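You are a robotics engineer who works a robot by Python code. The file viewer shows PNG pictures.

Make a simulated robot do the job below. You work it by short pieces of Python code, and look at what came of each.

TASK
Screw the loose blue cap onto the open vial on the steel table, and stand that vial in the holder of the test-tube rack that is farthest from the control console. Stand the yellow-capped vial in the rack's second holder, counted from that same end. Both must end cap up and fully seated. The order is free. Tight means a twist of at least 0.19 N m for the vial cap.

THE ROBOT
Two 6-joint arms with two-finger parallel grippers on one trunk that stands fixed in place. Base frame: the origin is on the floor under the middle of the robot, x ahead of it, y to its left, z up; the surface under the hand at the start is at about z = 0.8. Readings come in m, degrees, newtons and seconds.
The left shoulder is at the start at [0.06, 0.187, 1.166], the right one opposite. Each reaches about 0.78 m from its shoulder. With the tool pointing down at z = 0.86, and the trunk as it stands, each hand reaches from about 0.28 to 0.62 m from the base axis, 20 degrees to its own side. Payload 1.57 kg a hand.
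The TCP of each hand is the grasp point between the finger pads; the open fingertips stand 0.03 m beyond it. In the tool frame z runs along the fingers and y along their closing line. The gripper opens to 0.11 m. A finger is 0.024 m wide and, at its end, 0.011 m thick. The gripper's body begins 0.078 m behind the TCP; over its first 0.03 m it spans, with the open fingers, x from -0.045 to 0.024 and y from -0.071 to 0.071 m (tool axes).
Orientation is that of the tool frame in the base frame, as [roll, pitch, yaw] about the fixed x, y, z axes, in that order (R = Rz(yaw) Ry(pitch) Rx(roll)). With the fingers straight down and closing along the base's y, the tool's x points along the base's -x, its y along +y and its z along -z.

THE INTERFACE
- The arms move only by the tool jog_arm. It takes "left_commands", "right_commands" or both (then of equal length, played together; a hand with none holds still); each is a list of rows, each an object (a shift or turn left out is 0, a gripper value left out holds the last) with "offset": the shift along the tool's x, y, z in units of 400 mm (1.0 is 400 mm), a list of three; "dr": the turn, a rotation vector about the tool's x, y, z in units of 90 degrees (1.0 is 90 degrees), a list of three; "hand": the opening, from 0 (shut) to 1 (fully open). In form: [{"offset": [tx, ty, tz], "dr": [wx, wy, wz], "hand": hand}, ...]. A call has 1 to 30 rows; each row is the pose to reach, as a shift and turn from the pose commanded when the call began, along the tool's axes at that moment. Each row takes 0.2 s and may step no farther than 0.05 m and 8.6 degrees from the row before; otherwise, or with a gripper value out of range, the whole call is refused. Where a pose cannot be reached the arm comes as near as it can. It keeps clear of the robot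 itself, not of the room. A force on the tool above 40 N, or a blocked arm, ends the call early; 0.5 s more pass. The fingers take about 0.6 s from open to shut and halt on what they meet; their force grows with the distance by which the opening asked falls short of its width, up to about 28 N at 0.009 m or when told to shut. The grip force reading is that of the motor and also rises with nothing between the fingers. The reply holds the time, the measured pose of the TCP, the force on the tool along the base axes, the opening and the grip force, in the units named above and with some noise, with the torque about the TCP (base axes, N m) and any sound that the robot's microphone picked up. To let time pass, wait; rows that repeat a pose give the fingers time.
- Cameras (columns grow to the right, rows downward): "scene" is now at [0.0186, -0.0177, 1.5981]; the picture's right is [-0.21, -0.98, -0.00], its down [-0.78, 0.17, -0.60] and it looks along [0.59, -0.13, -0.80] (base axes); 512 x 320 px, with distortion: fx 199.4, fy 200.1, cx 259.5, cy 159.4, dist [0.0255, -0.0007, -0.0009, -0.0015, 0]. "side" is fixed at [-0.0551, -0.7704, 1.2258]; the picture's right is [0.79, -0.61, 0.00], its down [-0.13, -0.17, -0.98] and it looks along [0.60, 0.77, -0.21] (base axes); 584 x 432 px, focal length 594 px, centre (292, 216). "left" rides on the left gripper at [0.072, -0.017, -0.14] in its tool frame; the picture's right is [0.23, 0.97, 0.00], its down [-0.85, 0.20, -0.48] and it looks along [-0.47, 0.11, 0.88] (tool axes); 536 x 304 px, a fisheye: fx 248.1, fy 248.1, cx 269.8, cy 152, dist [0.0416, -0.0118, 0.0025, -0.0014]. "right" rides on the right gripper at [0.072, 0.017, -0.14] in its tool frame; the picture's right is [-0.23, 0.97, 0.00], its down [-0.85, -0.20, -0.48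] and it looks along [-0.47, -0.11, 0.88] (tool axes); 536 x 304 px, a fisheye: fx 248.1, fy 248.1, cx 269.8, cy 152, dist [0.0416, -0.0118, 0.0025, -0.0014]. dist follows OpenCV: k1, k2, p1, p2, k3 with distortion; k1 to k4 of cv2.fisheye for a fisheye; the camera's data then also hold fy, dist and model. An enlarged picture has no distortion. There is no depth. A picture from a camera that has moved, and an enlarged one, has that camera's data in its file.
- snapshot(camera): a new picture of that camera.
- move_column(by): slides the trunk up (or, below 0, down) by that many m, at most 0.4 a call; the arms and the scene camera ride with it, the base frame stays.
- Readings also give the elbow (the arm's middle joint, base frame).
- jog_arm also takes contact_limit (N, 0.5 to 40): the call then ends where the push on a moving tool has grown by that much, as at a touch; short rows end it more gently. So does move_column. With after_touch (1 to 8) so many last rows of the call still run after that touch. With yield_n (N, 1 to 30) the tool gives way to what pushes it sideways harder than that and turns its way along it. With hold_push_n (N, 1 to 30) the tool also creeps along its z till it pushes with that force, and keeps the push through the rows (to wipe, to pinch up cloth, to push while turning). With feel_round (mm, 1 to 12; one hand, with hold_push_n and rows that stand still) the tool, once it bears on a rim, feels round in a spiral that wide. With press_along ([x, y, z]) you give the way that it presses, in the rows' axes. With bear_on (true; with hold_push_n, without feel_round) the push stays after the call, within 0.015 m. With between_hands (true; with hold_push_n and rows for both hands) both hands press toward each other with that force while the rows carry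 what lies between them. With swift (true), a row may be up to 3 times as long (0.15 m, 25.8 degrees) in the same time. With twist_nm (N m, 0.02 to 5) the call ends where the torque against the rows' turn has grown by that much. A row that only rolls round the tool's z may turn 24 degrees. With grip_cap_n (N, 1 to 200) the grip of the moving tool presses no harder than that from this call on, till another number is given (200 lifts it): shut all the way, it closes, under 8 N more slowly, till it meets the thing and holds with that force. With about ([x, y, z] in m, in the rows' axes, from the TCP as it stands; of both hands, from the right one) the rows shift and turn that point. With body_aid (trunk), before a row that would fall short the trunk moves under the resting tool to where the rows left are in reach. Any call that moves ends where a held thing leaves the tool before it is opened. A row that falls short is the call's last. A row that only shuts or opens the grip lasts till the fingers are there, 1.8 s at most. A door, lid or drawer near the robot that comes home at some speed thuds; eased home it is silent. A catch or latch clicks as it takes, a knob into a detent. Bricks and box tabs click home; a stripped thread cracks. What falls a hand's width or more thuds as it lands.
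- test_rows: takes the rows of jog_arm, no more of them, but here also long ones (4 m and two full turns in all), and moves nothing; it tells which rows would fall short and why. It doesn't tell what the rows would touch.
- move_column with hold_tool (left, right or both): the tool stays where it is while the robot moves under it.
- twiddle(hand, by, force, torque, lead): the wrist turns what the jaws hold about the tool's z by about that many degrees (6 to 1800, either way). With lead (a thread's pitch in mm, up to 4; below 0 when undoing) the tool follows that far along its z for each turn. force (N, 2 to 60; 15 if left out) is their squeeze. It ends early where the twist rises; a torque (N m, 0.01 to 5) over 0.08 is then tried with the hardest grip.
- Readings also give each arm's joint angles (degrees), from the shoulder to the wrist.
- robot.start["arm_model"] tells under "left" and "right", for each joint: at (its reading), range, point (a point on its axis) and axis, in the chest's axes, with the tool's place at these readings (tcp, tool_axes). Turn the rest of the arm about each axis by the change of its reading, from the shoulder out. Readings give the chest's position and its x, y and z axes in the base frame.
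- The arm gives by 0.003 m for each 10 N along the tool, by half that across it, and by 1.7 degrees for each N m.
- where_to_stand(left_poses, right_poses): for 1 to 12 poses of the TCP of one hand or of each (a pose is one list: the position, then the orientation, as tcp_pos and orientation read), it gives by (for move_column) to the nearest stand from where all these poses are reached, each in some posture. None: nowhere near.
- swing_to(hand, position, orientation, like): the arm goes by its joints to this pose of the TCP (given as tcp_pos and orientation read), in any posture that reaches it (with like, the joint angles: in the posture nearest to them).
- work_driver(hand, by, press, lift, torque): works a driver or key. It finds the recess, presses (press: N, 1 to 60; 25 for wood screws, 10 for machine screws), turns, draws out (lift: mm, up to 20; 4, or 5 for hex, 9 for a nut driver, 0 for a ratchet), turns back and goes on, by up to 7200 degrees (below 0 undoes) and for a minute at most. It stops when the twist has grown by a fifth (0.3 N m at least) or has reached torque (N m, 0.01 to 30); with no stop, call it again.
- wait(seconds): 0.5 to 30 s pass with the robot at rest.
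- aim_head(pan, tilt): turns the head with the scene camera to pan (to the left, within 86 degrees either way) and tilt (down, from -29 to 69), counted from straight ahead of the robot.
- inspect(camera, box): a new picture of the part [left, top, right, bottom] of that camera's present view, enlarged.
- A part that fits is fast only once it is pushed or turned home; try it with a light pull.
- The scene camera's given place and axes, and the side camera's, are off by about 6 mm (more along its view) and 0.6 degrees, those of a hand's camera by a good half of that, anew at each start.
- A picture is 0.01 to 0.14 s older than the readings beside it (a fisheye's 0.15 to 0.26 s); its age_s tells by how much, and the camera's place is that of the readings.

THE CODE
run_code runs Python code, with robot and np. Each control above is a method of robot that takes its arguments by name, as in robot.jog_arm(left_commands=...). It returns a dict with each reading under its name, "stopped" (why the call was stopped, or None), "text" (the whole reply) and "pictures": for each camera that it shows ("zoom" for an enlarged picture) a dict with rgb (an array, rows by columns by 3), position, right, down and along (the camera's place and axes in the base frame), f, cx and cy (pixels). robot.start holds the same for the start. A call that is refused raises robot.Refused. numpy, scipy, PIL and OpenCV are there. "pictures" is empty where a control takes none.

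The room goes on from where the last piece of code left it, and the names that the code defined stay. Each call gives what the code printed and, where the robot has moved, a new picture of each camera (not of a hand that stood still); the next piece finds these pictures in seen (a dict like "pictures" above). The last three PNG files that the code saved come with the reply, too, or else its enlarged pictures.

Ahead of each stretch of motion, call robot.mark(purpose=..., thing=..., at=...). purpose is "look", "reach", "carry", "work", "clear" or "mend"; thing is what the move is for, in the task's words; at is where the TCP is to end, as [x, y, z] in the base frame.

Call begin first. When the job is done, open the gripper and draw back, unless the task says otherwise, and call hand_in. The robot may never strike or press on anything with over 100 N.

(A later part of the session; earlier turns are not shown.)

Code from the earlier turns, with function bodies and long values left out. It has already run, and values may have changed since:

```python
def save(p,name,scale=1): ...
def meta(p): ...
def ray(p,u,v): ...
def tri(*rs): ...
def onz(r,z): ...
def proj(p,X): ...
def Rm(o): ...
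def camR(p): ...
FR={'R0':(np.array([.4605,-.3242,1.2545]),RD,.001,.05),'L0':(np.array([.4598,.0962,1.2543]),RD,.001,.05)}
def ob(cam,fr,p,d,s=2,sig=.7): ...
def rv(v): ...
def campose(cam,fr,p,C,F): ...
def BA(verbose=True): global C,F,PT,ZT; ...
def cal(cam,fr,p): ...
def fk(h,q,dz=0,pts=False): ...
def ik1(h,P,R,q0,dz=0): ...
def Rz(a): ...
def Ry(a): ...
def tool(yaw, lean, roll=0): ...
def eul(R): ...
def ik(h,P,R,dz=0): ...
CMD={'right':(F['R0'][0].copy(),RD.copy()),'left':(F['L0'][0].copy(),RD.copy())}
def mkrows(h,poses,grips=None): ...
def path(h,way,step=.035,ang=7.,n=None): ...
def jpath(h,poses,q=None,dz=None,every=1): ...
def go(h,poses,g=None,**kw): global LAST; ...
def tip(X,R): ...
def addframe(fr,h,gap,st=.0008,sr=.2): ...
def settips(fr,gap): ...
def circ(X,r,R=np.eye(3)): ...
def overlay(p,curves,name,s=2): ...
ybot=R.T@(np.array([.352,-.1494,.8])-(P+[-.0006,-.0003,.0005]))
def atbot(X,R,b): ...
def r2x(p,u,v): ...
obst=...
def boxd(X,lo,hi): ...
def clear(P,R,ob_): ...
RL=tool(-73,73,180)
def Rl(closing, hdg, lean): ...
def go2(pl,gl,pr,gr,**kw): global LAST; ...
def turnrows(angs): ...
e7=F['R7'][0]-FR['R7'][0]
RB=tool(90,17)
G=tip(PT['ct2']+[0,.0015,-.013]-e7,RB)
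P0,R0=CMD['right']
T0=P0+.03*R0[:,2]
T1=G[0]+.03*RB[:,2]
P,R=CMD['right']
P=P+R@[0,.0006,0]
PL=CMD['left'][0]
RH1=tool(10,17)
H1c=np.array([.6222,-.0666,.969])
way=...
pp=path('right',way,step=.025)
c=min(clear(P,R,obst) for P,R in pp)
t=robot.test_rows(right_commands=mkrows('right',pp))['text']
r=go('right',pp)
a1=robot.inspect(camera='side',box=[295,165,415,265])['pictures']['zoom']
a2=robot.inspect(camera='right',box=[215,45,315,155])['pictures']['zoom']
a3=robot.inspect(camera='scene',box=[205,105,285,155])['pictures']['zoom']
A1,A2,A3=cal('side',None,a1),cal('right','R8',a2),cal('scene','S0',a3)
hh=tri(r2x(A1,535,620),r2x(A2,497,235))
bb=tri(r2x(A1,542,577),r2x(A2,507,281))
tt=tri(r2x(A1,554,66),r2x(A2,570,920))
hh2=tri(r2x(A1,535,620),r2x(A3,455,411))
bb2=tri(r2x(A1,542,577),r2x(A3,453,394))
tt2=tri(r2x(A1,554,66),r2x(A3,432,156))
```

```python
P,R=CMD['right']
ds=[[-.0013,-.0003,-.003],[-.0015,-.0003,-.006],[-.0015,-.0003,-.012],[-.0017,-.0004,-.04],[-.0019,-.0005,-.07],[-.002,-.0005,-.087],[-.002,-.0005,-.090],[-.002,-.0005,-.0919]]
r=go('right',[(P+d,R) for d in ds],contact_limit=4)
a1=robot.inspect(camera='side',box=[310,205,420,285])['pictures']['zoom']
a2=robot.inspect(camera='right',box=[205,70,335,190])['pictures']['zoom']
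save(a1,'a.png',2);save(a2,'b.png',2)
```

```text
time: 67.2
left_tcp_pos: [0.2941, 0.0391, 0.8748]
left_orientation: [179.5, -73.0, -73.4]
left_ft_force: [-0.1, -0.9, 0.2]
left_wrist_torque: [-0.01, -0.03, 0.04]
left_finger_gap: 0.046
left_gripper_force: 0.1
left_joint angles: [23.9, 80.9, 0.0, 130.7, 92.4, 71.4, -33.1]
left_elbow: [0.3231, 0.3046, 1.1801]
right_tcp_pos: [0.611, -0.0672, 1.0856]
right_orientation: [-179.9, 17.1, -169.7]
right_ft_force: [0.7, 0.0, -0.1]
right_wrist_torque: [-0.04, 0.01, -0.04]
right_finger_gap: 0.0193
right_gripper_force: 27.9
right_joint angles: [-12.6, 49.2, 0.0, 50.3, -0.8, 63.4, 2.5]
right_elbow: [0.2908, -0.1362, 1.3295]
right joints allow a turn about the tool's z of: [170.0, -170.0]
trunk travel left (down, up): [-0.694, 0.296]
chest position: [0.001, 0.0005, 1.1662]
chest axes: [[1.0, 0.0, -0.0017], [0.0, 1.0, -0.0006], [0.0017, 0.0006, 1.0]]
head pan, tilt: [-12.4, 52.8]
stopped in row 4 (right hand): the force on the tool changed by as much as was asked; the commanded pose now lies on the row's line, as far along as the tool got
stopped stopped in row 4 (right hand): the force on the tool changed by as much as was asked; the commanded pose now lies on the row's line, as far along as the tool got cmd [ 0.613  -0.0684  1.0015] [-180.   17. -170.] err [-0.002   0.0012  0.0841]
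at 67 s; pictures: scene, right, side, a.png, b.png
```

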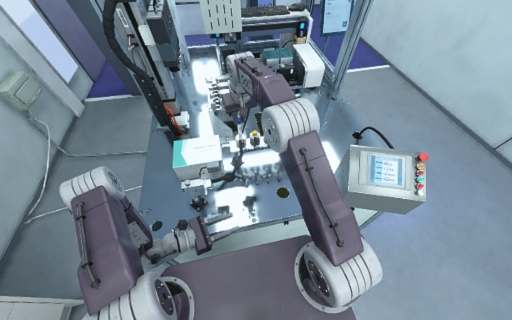

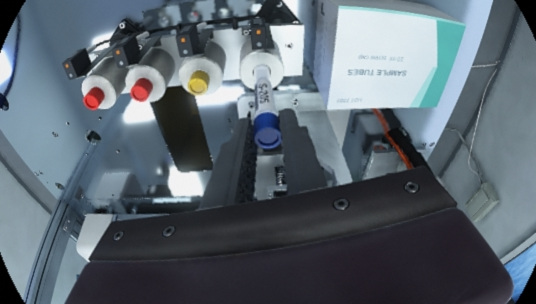

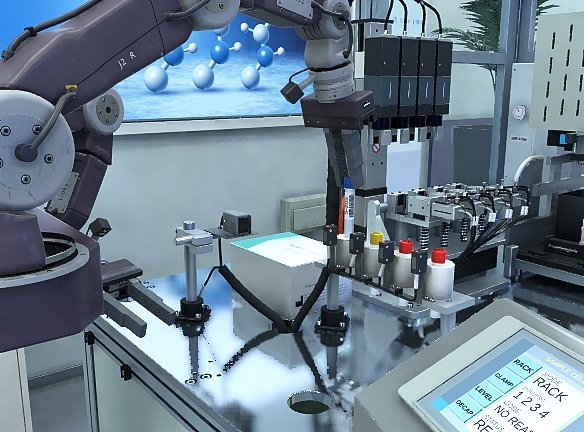

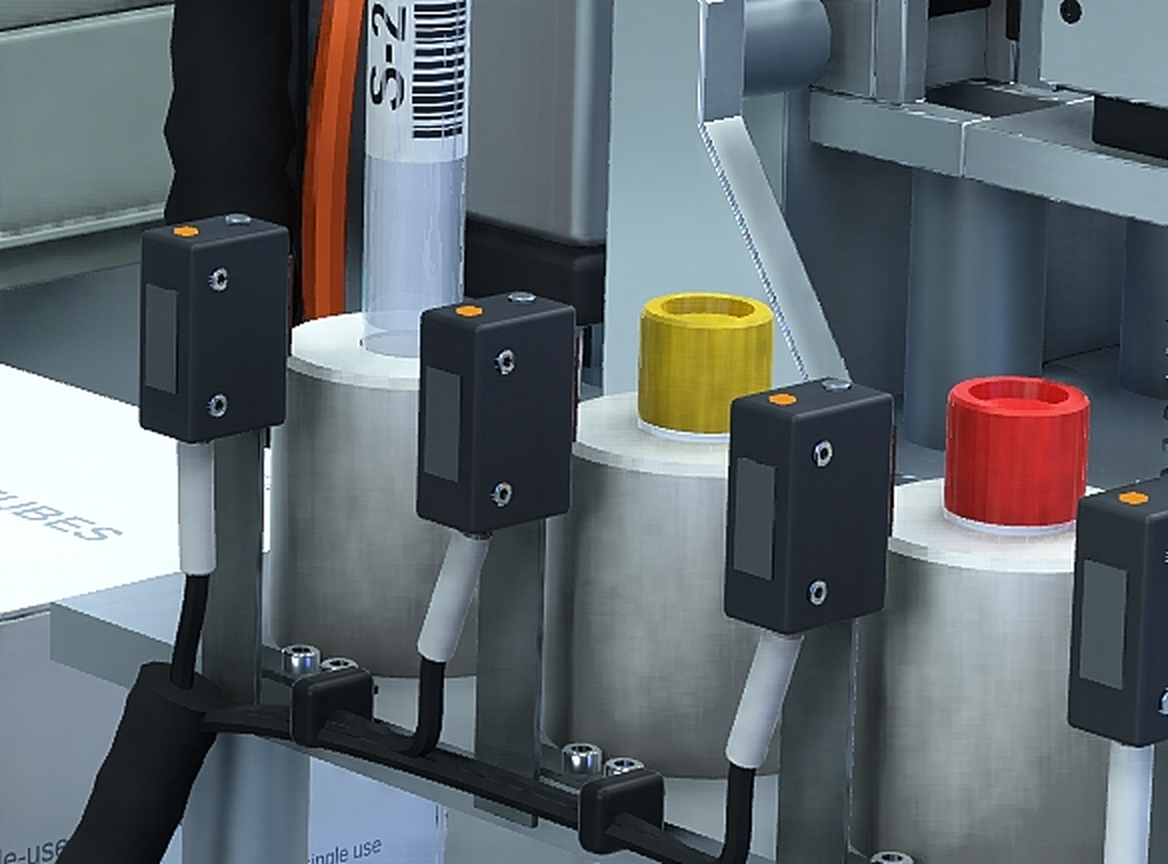

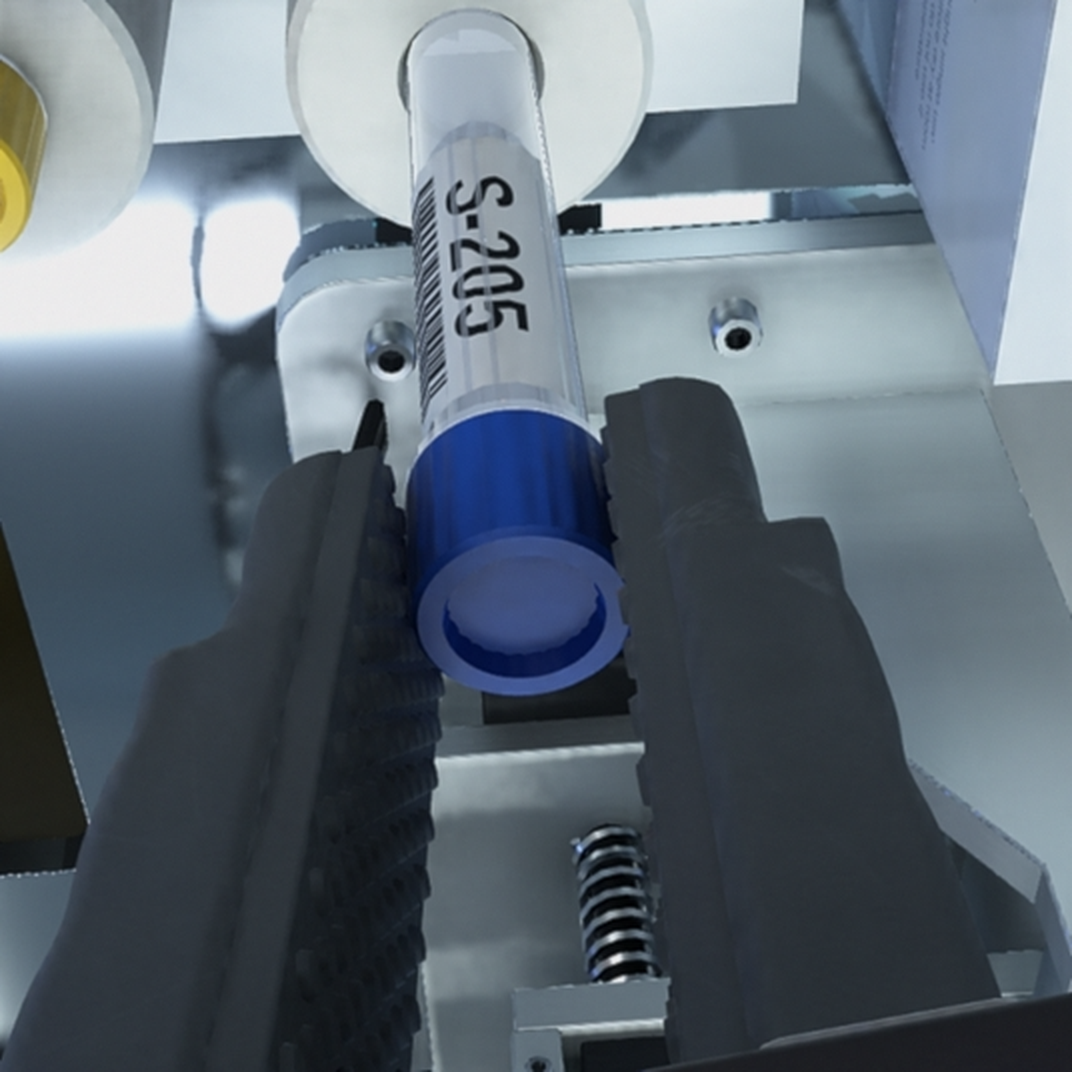

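```python
a1=robot.inspect(camera='side',box=[330,222,370,252])['pictures']['zoom']
a2=robot.inspect(camera='right',box=[235,48,290,103])['pictures']['zoom']
a3=robot.inspect(camera='scene',box=[225,126,257,146])['pictures']['zoom']
save(a1,'a.png',2);save(a2,'b.png',2);save(a3,'c.png',2);print(a1['f'],a2['f'],a3['f'])
```

```text
8545.8 1999.5 3192.8
at 67 s; pictures: a.png, b.png, c.png
```

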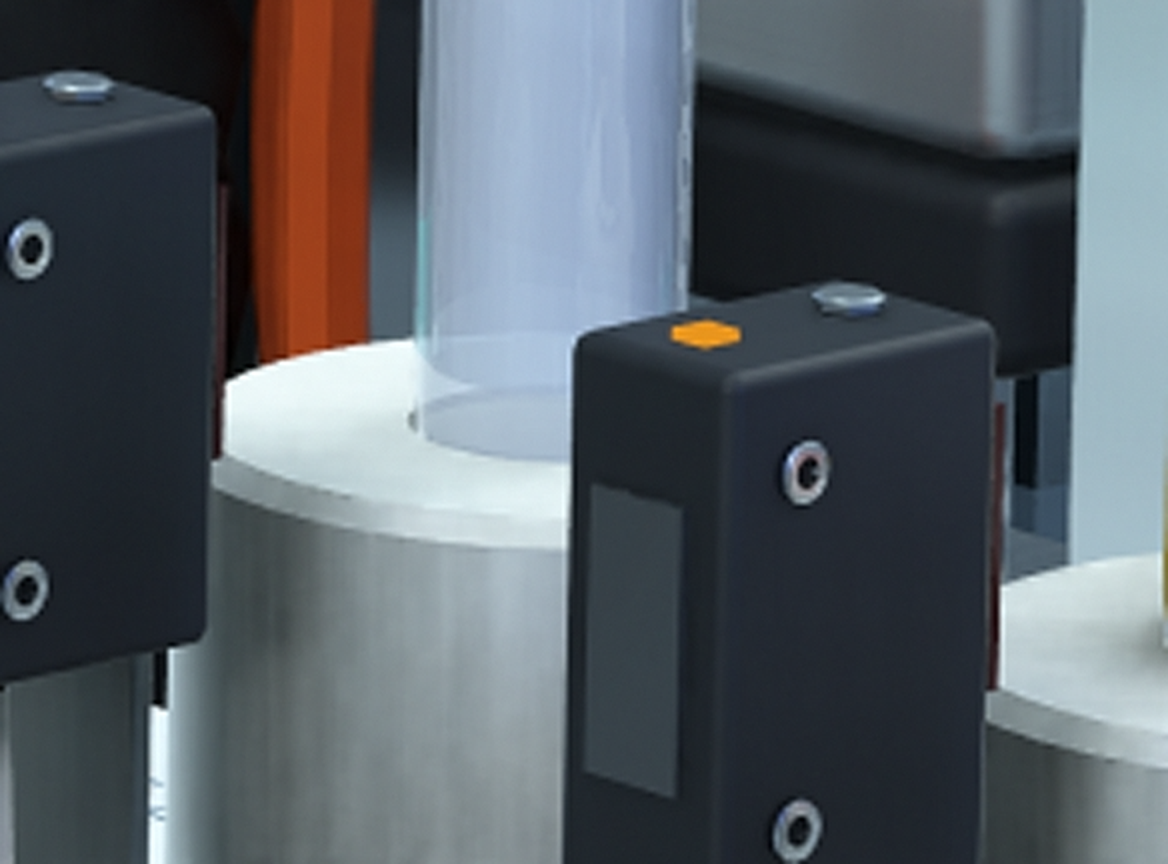

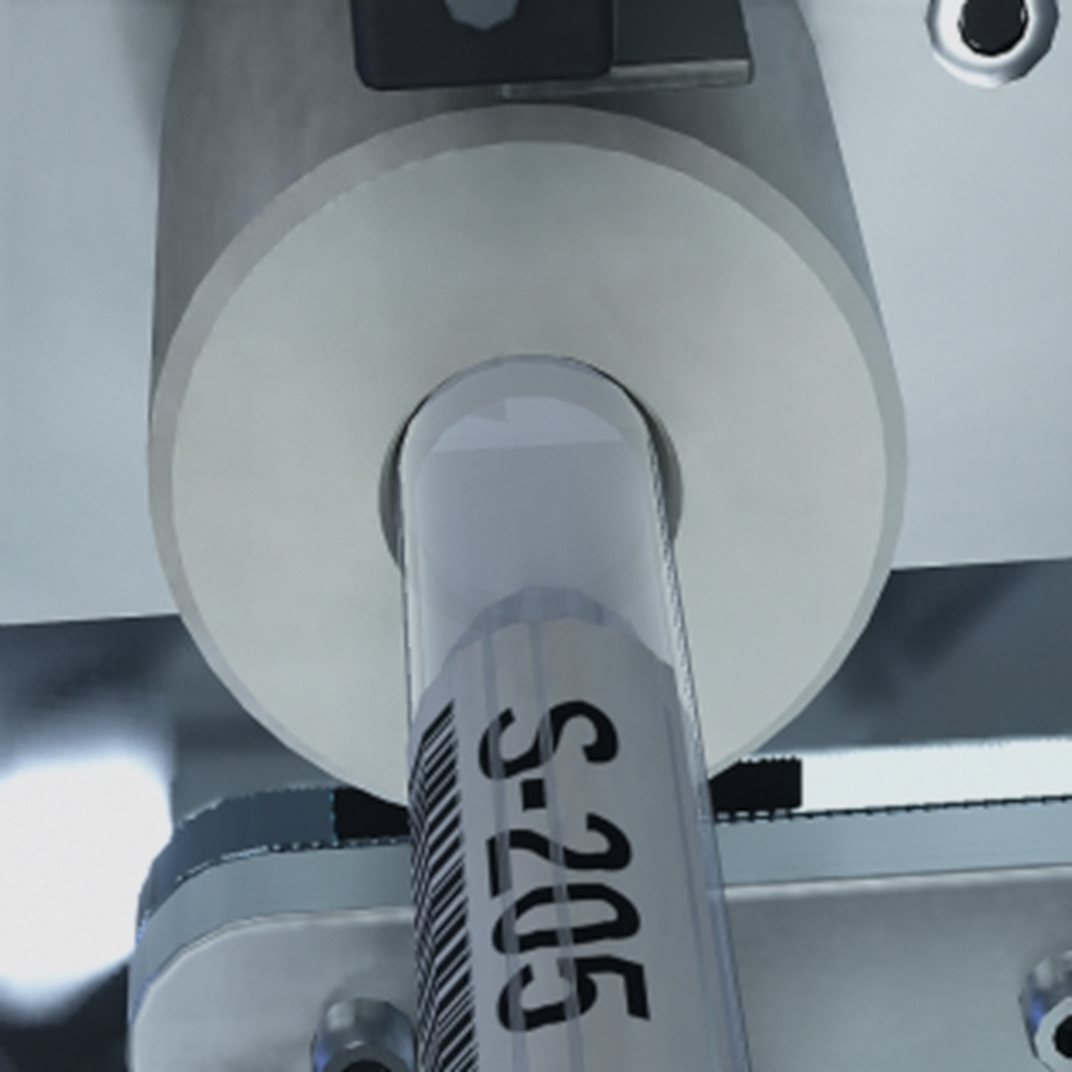

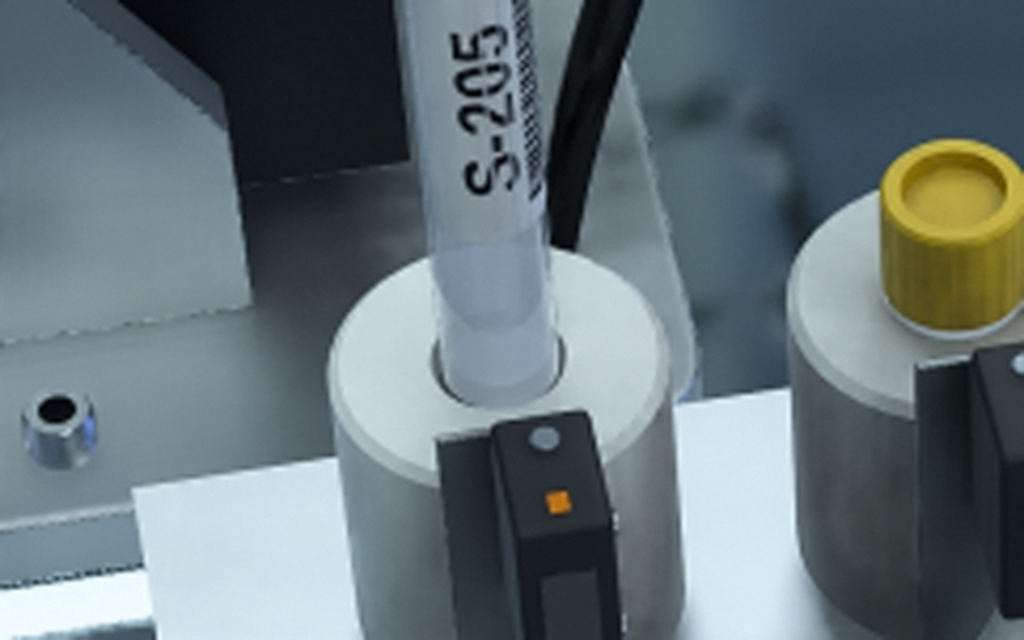

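```python
P=np.array([.6135,-.0682,1.0852]);CMD['right']=(P,RH1.copy())
robot.mark(purpose='mend',thing='blue-capped vial (caught on the holder lip)',at=list(P+[.0012,.0002,-.006]))
ds=[[.0012,.0002,.0004],[.0012,.0002,-.001],[.0012,.0002,-.003],[.0012,.0002,-.006]]
r=go('right',[(P+d,RH1) for d in ds],contact_limit=4)
if not r['stopped']:
    robot.mark(purpose='carry',thing='blue-capped vial',at=list(P+[.0004,0,-.0837]))
    ds=[[.001,.0001,-.03],[.0006,0,-.06],[.0004,0,-.079],[.0004,0,-.082],[.0004,0,-.0837]]
    r=go('right',[(P+d,RH1) for d in ds],contact_limit=4)
a1=robot.inspect(camera='side',box=[310,205,420,285])['pictures']['zoom']
a2=robot.inspect(camera='right',box=[205,60,335,190])['pictures']['zoom']
save(a1,'a.png',2);save(a2,'b.png',2)
```

```text
time: 68.5
left_tcp_pos: [0.2941, 0.0391, 0.8748]
left_orientation: [179.5, -73.0, -73.4]
left_ft_force: [1.0, -1.0, 0.3]
left_wrist_torque: [0.02, 0.0, 0.0]
left_finger_gap: 0.046
left_gripper_force: 0.1
left_joint angles: [23.9, 80.9, 0.0, 130.7, 92.4, 71.4, -33.1]
left_elbow: [0.3231, 0.3046, 1.1801]
right_tcp_pos: [0.6144, -0.0661, 1.0794]
right_orientation: [-179.8, 17.1, -169.7]
right_ft_force: [0.5, -0.2, 0.0]
right_wrist_torque: [-0.03, -0.01, -0.04]
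right_finger_gap: 0.0193
right_gripper_force: 28.0
right_joint angles: [-12.7, 49.9, 0.0, 50.1, -0.9, 62.9, 2.7]
right_elbow: [0.2945, -0.1371, 1.3258]
right joints allow a turn about the tool's z of: [170.0, -170.0]
trunk travel left (down, up): [-0.694, 0.296]
chest position: [0.001, 0.0004, 1.1663]
chest axes: [[1.0, 0.0, -0.0017], [0.0, 1.0, -0.0006], [0.0017, 0.0006, 1.0]]
head pan, tilt: [-12.4, 52.8]
stopped None cmd [ 0.6147 -0.068   1.0792] [-180.   17. -170.] err [-0.0003  0.0019  0.0002]
time: 72.6
left_tcp_pos: [0.2941, 0.0389, 0.8748]
left_orientation: [179.6, -73.0, -73.5]
left_ft_force: [-0.4, -0.5, -0.6]
left_wrist_torque: [0.0, -0.03, 0.0]
left_finger_gap: 0.046
left_gripper_force: 0.1
left_joint angles: [23.9, 80.9, 0.0, 130.7, 92.4, 71.4, -33.1]
left_elbow: [0.3231, 0.3046, 1.1801]
right_tcp_pos: [0.6127, -0.066, 1.0026]
right_orientation: [-179.8, 17.1, -169.7]
right_ft_force: [-0.7, -1.3, 2.3]
right_wrist_torque: [-0.06, -0.02, 0.02]
right_finger_gap: 0.0193
right_gripper_force: 28.2
right_joint angles: [-12.7, 53.8, 0.0, 60.2, -1.2, 48.9, 3.1]
right_elbow: [0.3041, -0.1333, 1.3079]
right joints allow a turn about the tool's z of: [170.0, -170.0]
trunk travel left (down, up): [-0.694, 0.296]
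chest position: [0.0007, 0.0001, 1.1663]
chest axes: [[1.0, 0.0, -0.0015], [0.0, 1.0, -0.0002], [0.0015, 0.0002, 1.0]]
head pan, tilt: [-12.4, 52.8]
stopped in row 5 (right hand): the force on the tool changed by as much as was asked; the commanded pose now lies on the row's line, as far along as the tool got
stopped stopped in row 5 (right hand): the force on the tool changed by as much as was asked; the commanded pose now lies on the row's line, as far along as the tool got cmd [ 0.6139 -0.0682  1.0015] [-180.   17. -170.] err [-0.0012  0.0022  0.0011]
at 73 s; pictures: scene, right, side, a.png, b.png
```

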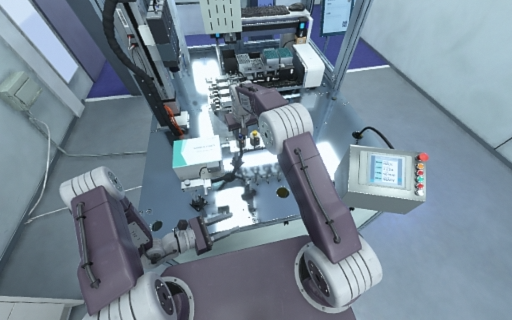

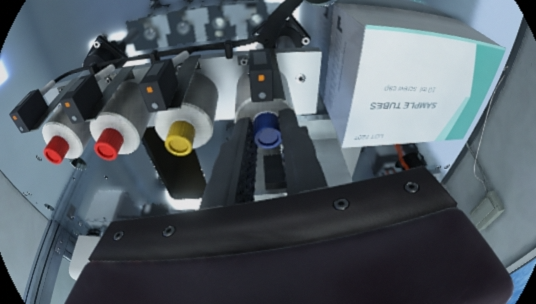

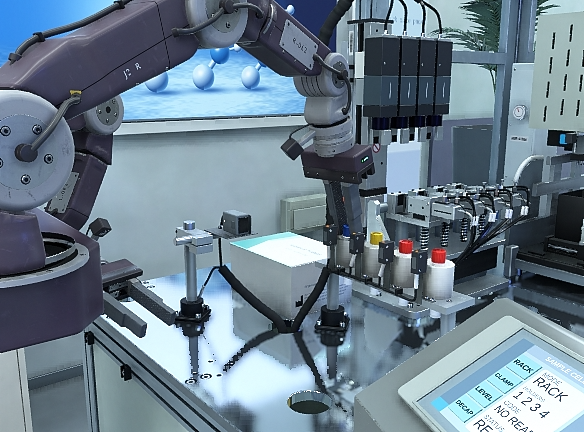

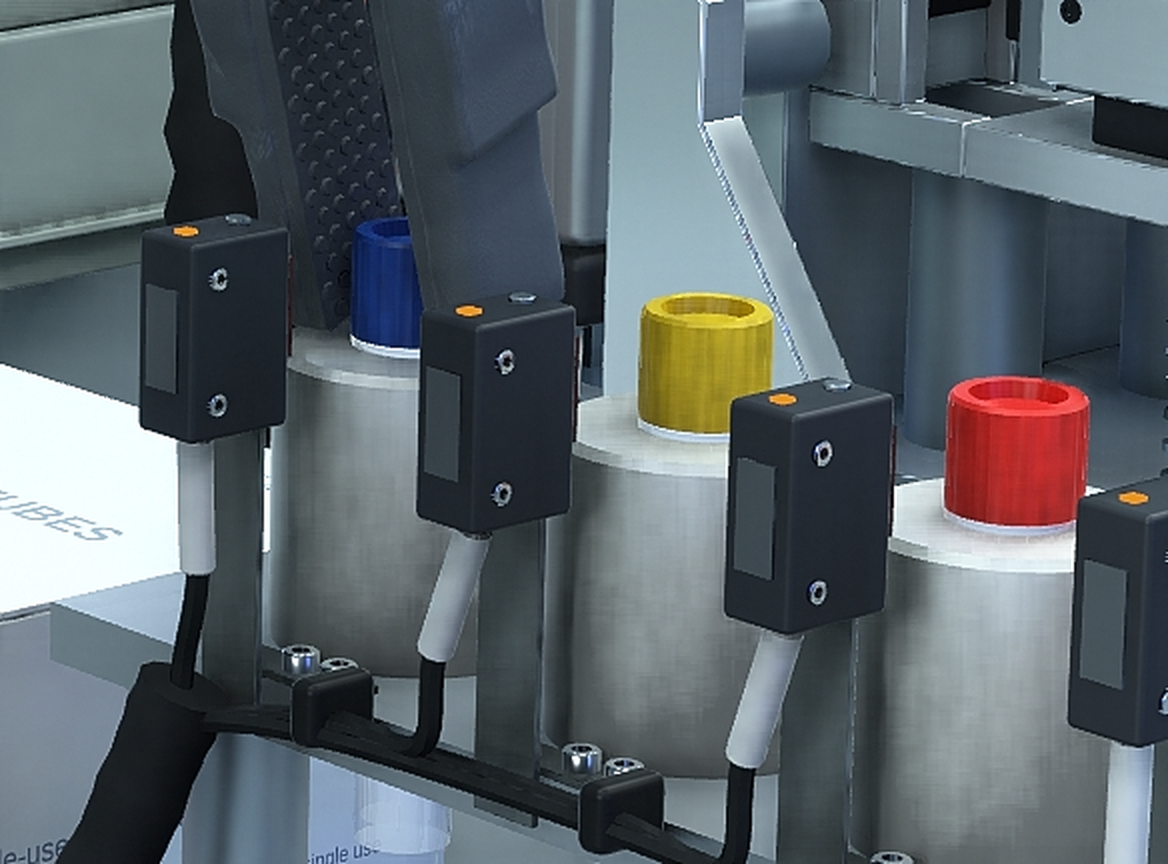

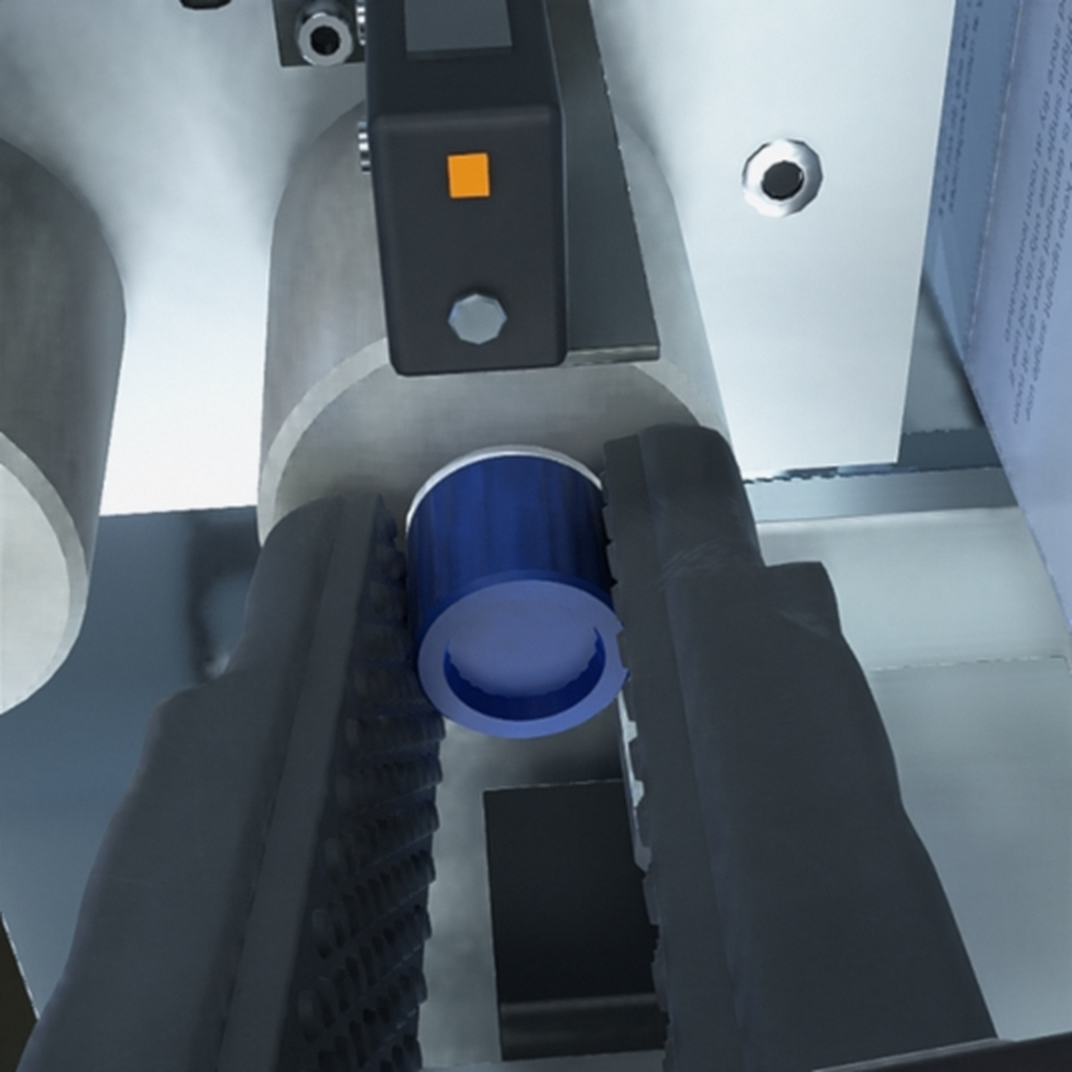

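```python
P,R=CMD['right']
robot.mark(purpose='clear',thing='blue-capped vial',at=list(P+[-.07,-.015,.13]))
ds=[[0,0,0],[0,0,0],[0,0,.008],[0,0,.03],[-.004,0,.058],[-.02,-.004,.088],[-.043,-.009,.111],[-.062,-.013,.125],[-.07,-.015,.13]]
r=go('right',[(P+d,R) for d in ds],[.38]*5+[.6,.8,1,1])
a1=robot.inspect(camera='side',box=[318,210,462,318])['pictures']['zoom']
a2=robot.inspect(camera='scene',box=[225,115,300,162])['pictures']['zoom']
a3=robot.inspect(camera='side',box=[400,320,584,432])['pictures']['zoom']
st=PT['r3']-PT['r4'];st[0]=0;st[2]=0
overlay(cal('side',None,a1),[circ(PT['r4']+k*st,.009) for k in range(4)],'a.png');save(a2,'b.png',2);save(a3,'c.png')
```

```text
time: 75.2
left_tcp_pos: [0.2942, 0.0391, 0.8747]
left_orientation: [179.5, -73.0, -73.5]
left_ft_force: [0.5, 1.6, -0.5]
left_wrist_torque: [0.01, -0.01, -0.01]
left_finger_gap: 0.046
left_gripper_force: 0.1
left_joint angles: [23.8, 80.9, 0.0, 130.6, 92.4, 71.4, -33.0]
left_elbow: [0.3239, 0.3037, 1.1769]
right_tcp_pos: [0.5434, -0.0823, 1.1318]
right_orientation: [-180.0, 17.1, -169.7]
right_ft_force: [-0.1, 0.2, 0.8]
right_wrist_torque: [-0.04, 0.02, 0.0]
right_finger_gap: 0.1097
right_gripper_force: 0.1
right_joint angles: [-12.6, 29.6, 0.0, 75.3, -0.8, 57.9, 2.7]
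right_elbow: [0.2228, -0.1486, 1.3965]
right joints allow a turn about the tool's z of: [170.0, -170.0]
trunk travel left (down, up): [-0.694, 0.296]
chest position: [0.0004, 0.0004, 1.1663]
chest axes: [[1.0, 0.0, -0.0012], [0.0, 1.0, -0.0005], [0.0012, 0.0005, 1.0]]
head pan, tilt: [-12.4, 52.8]
stopped None cmd [ 0.5439 -0.0832  1.1315] [-180.   17. -170.] err [-0.0005  0.0009  0.0003]
at 75 s; pictures: scene, right, side, a.png, b.png, c.png
```

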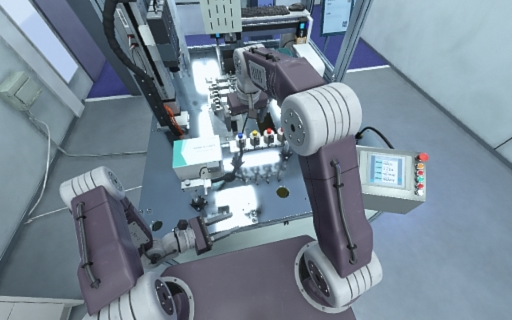

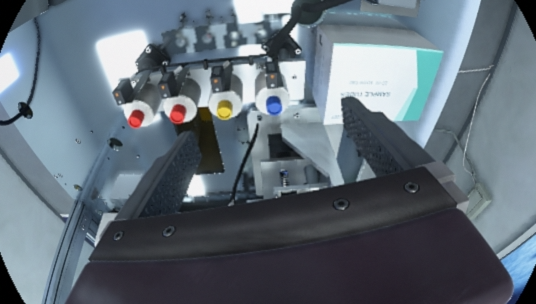

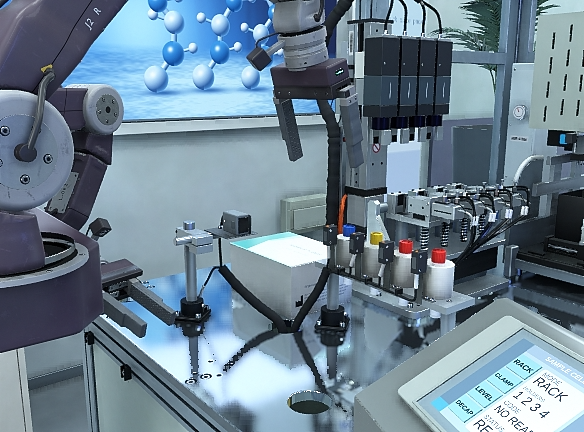

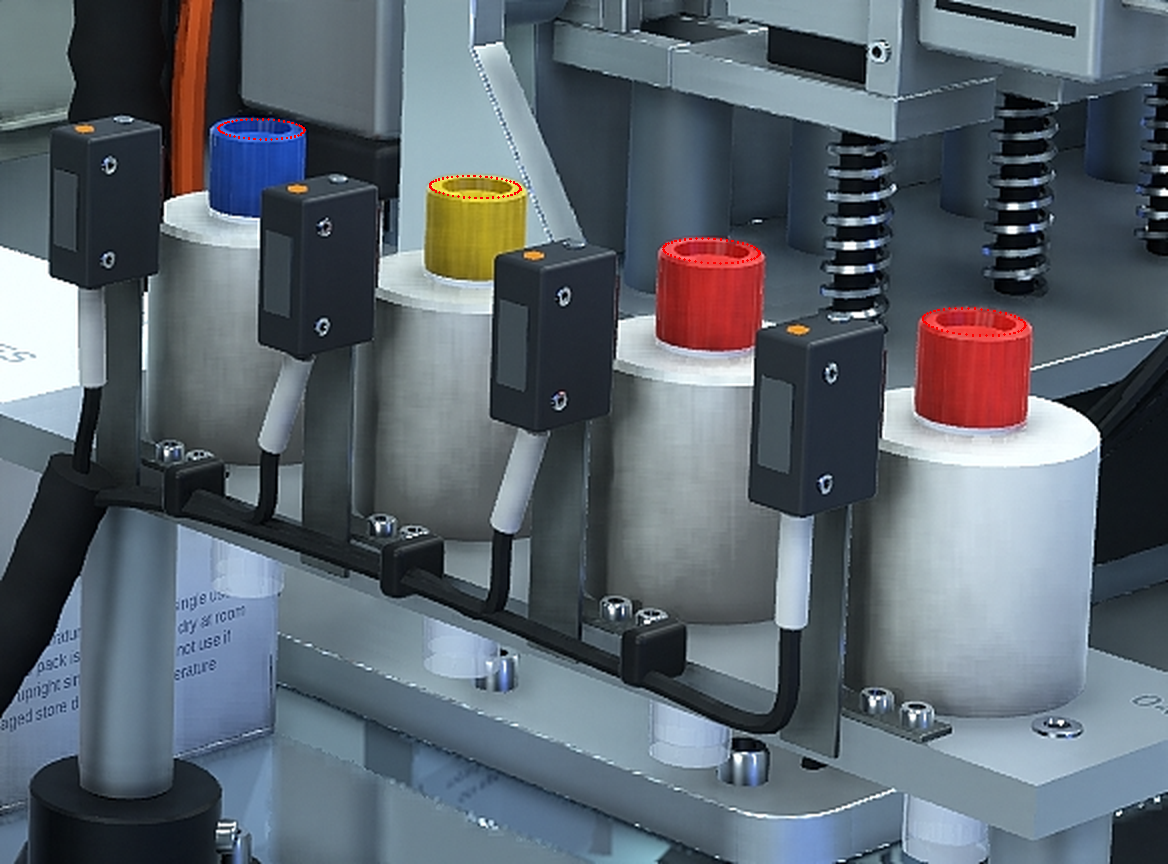

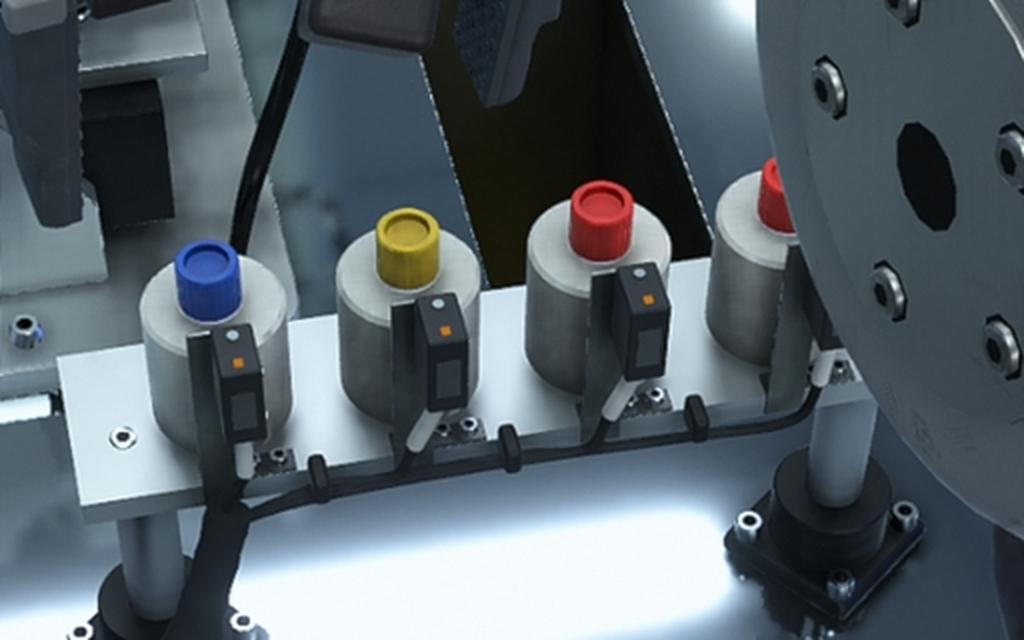

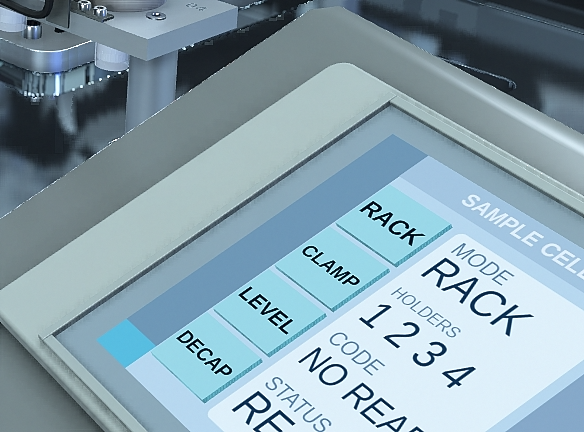

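Request:
hand_in()

```text
Handed in.
```

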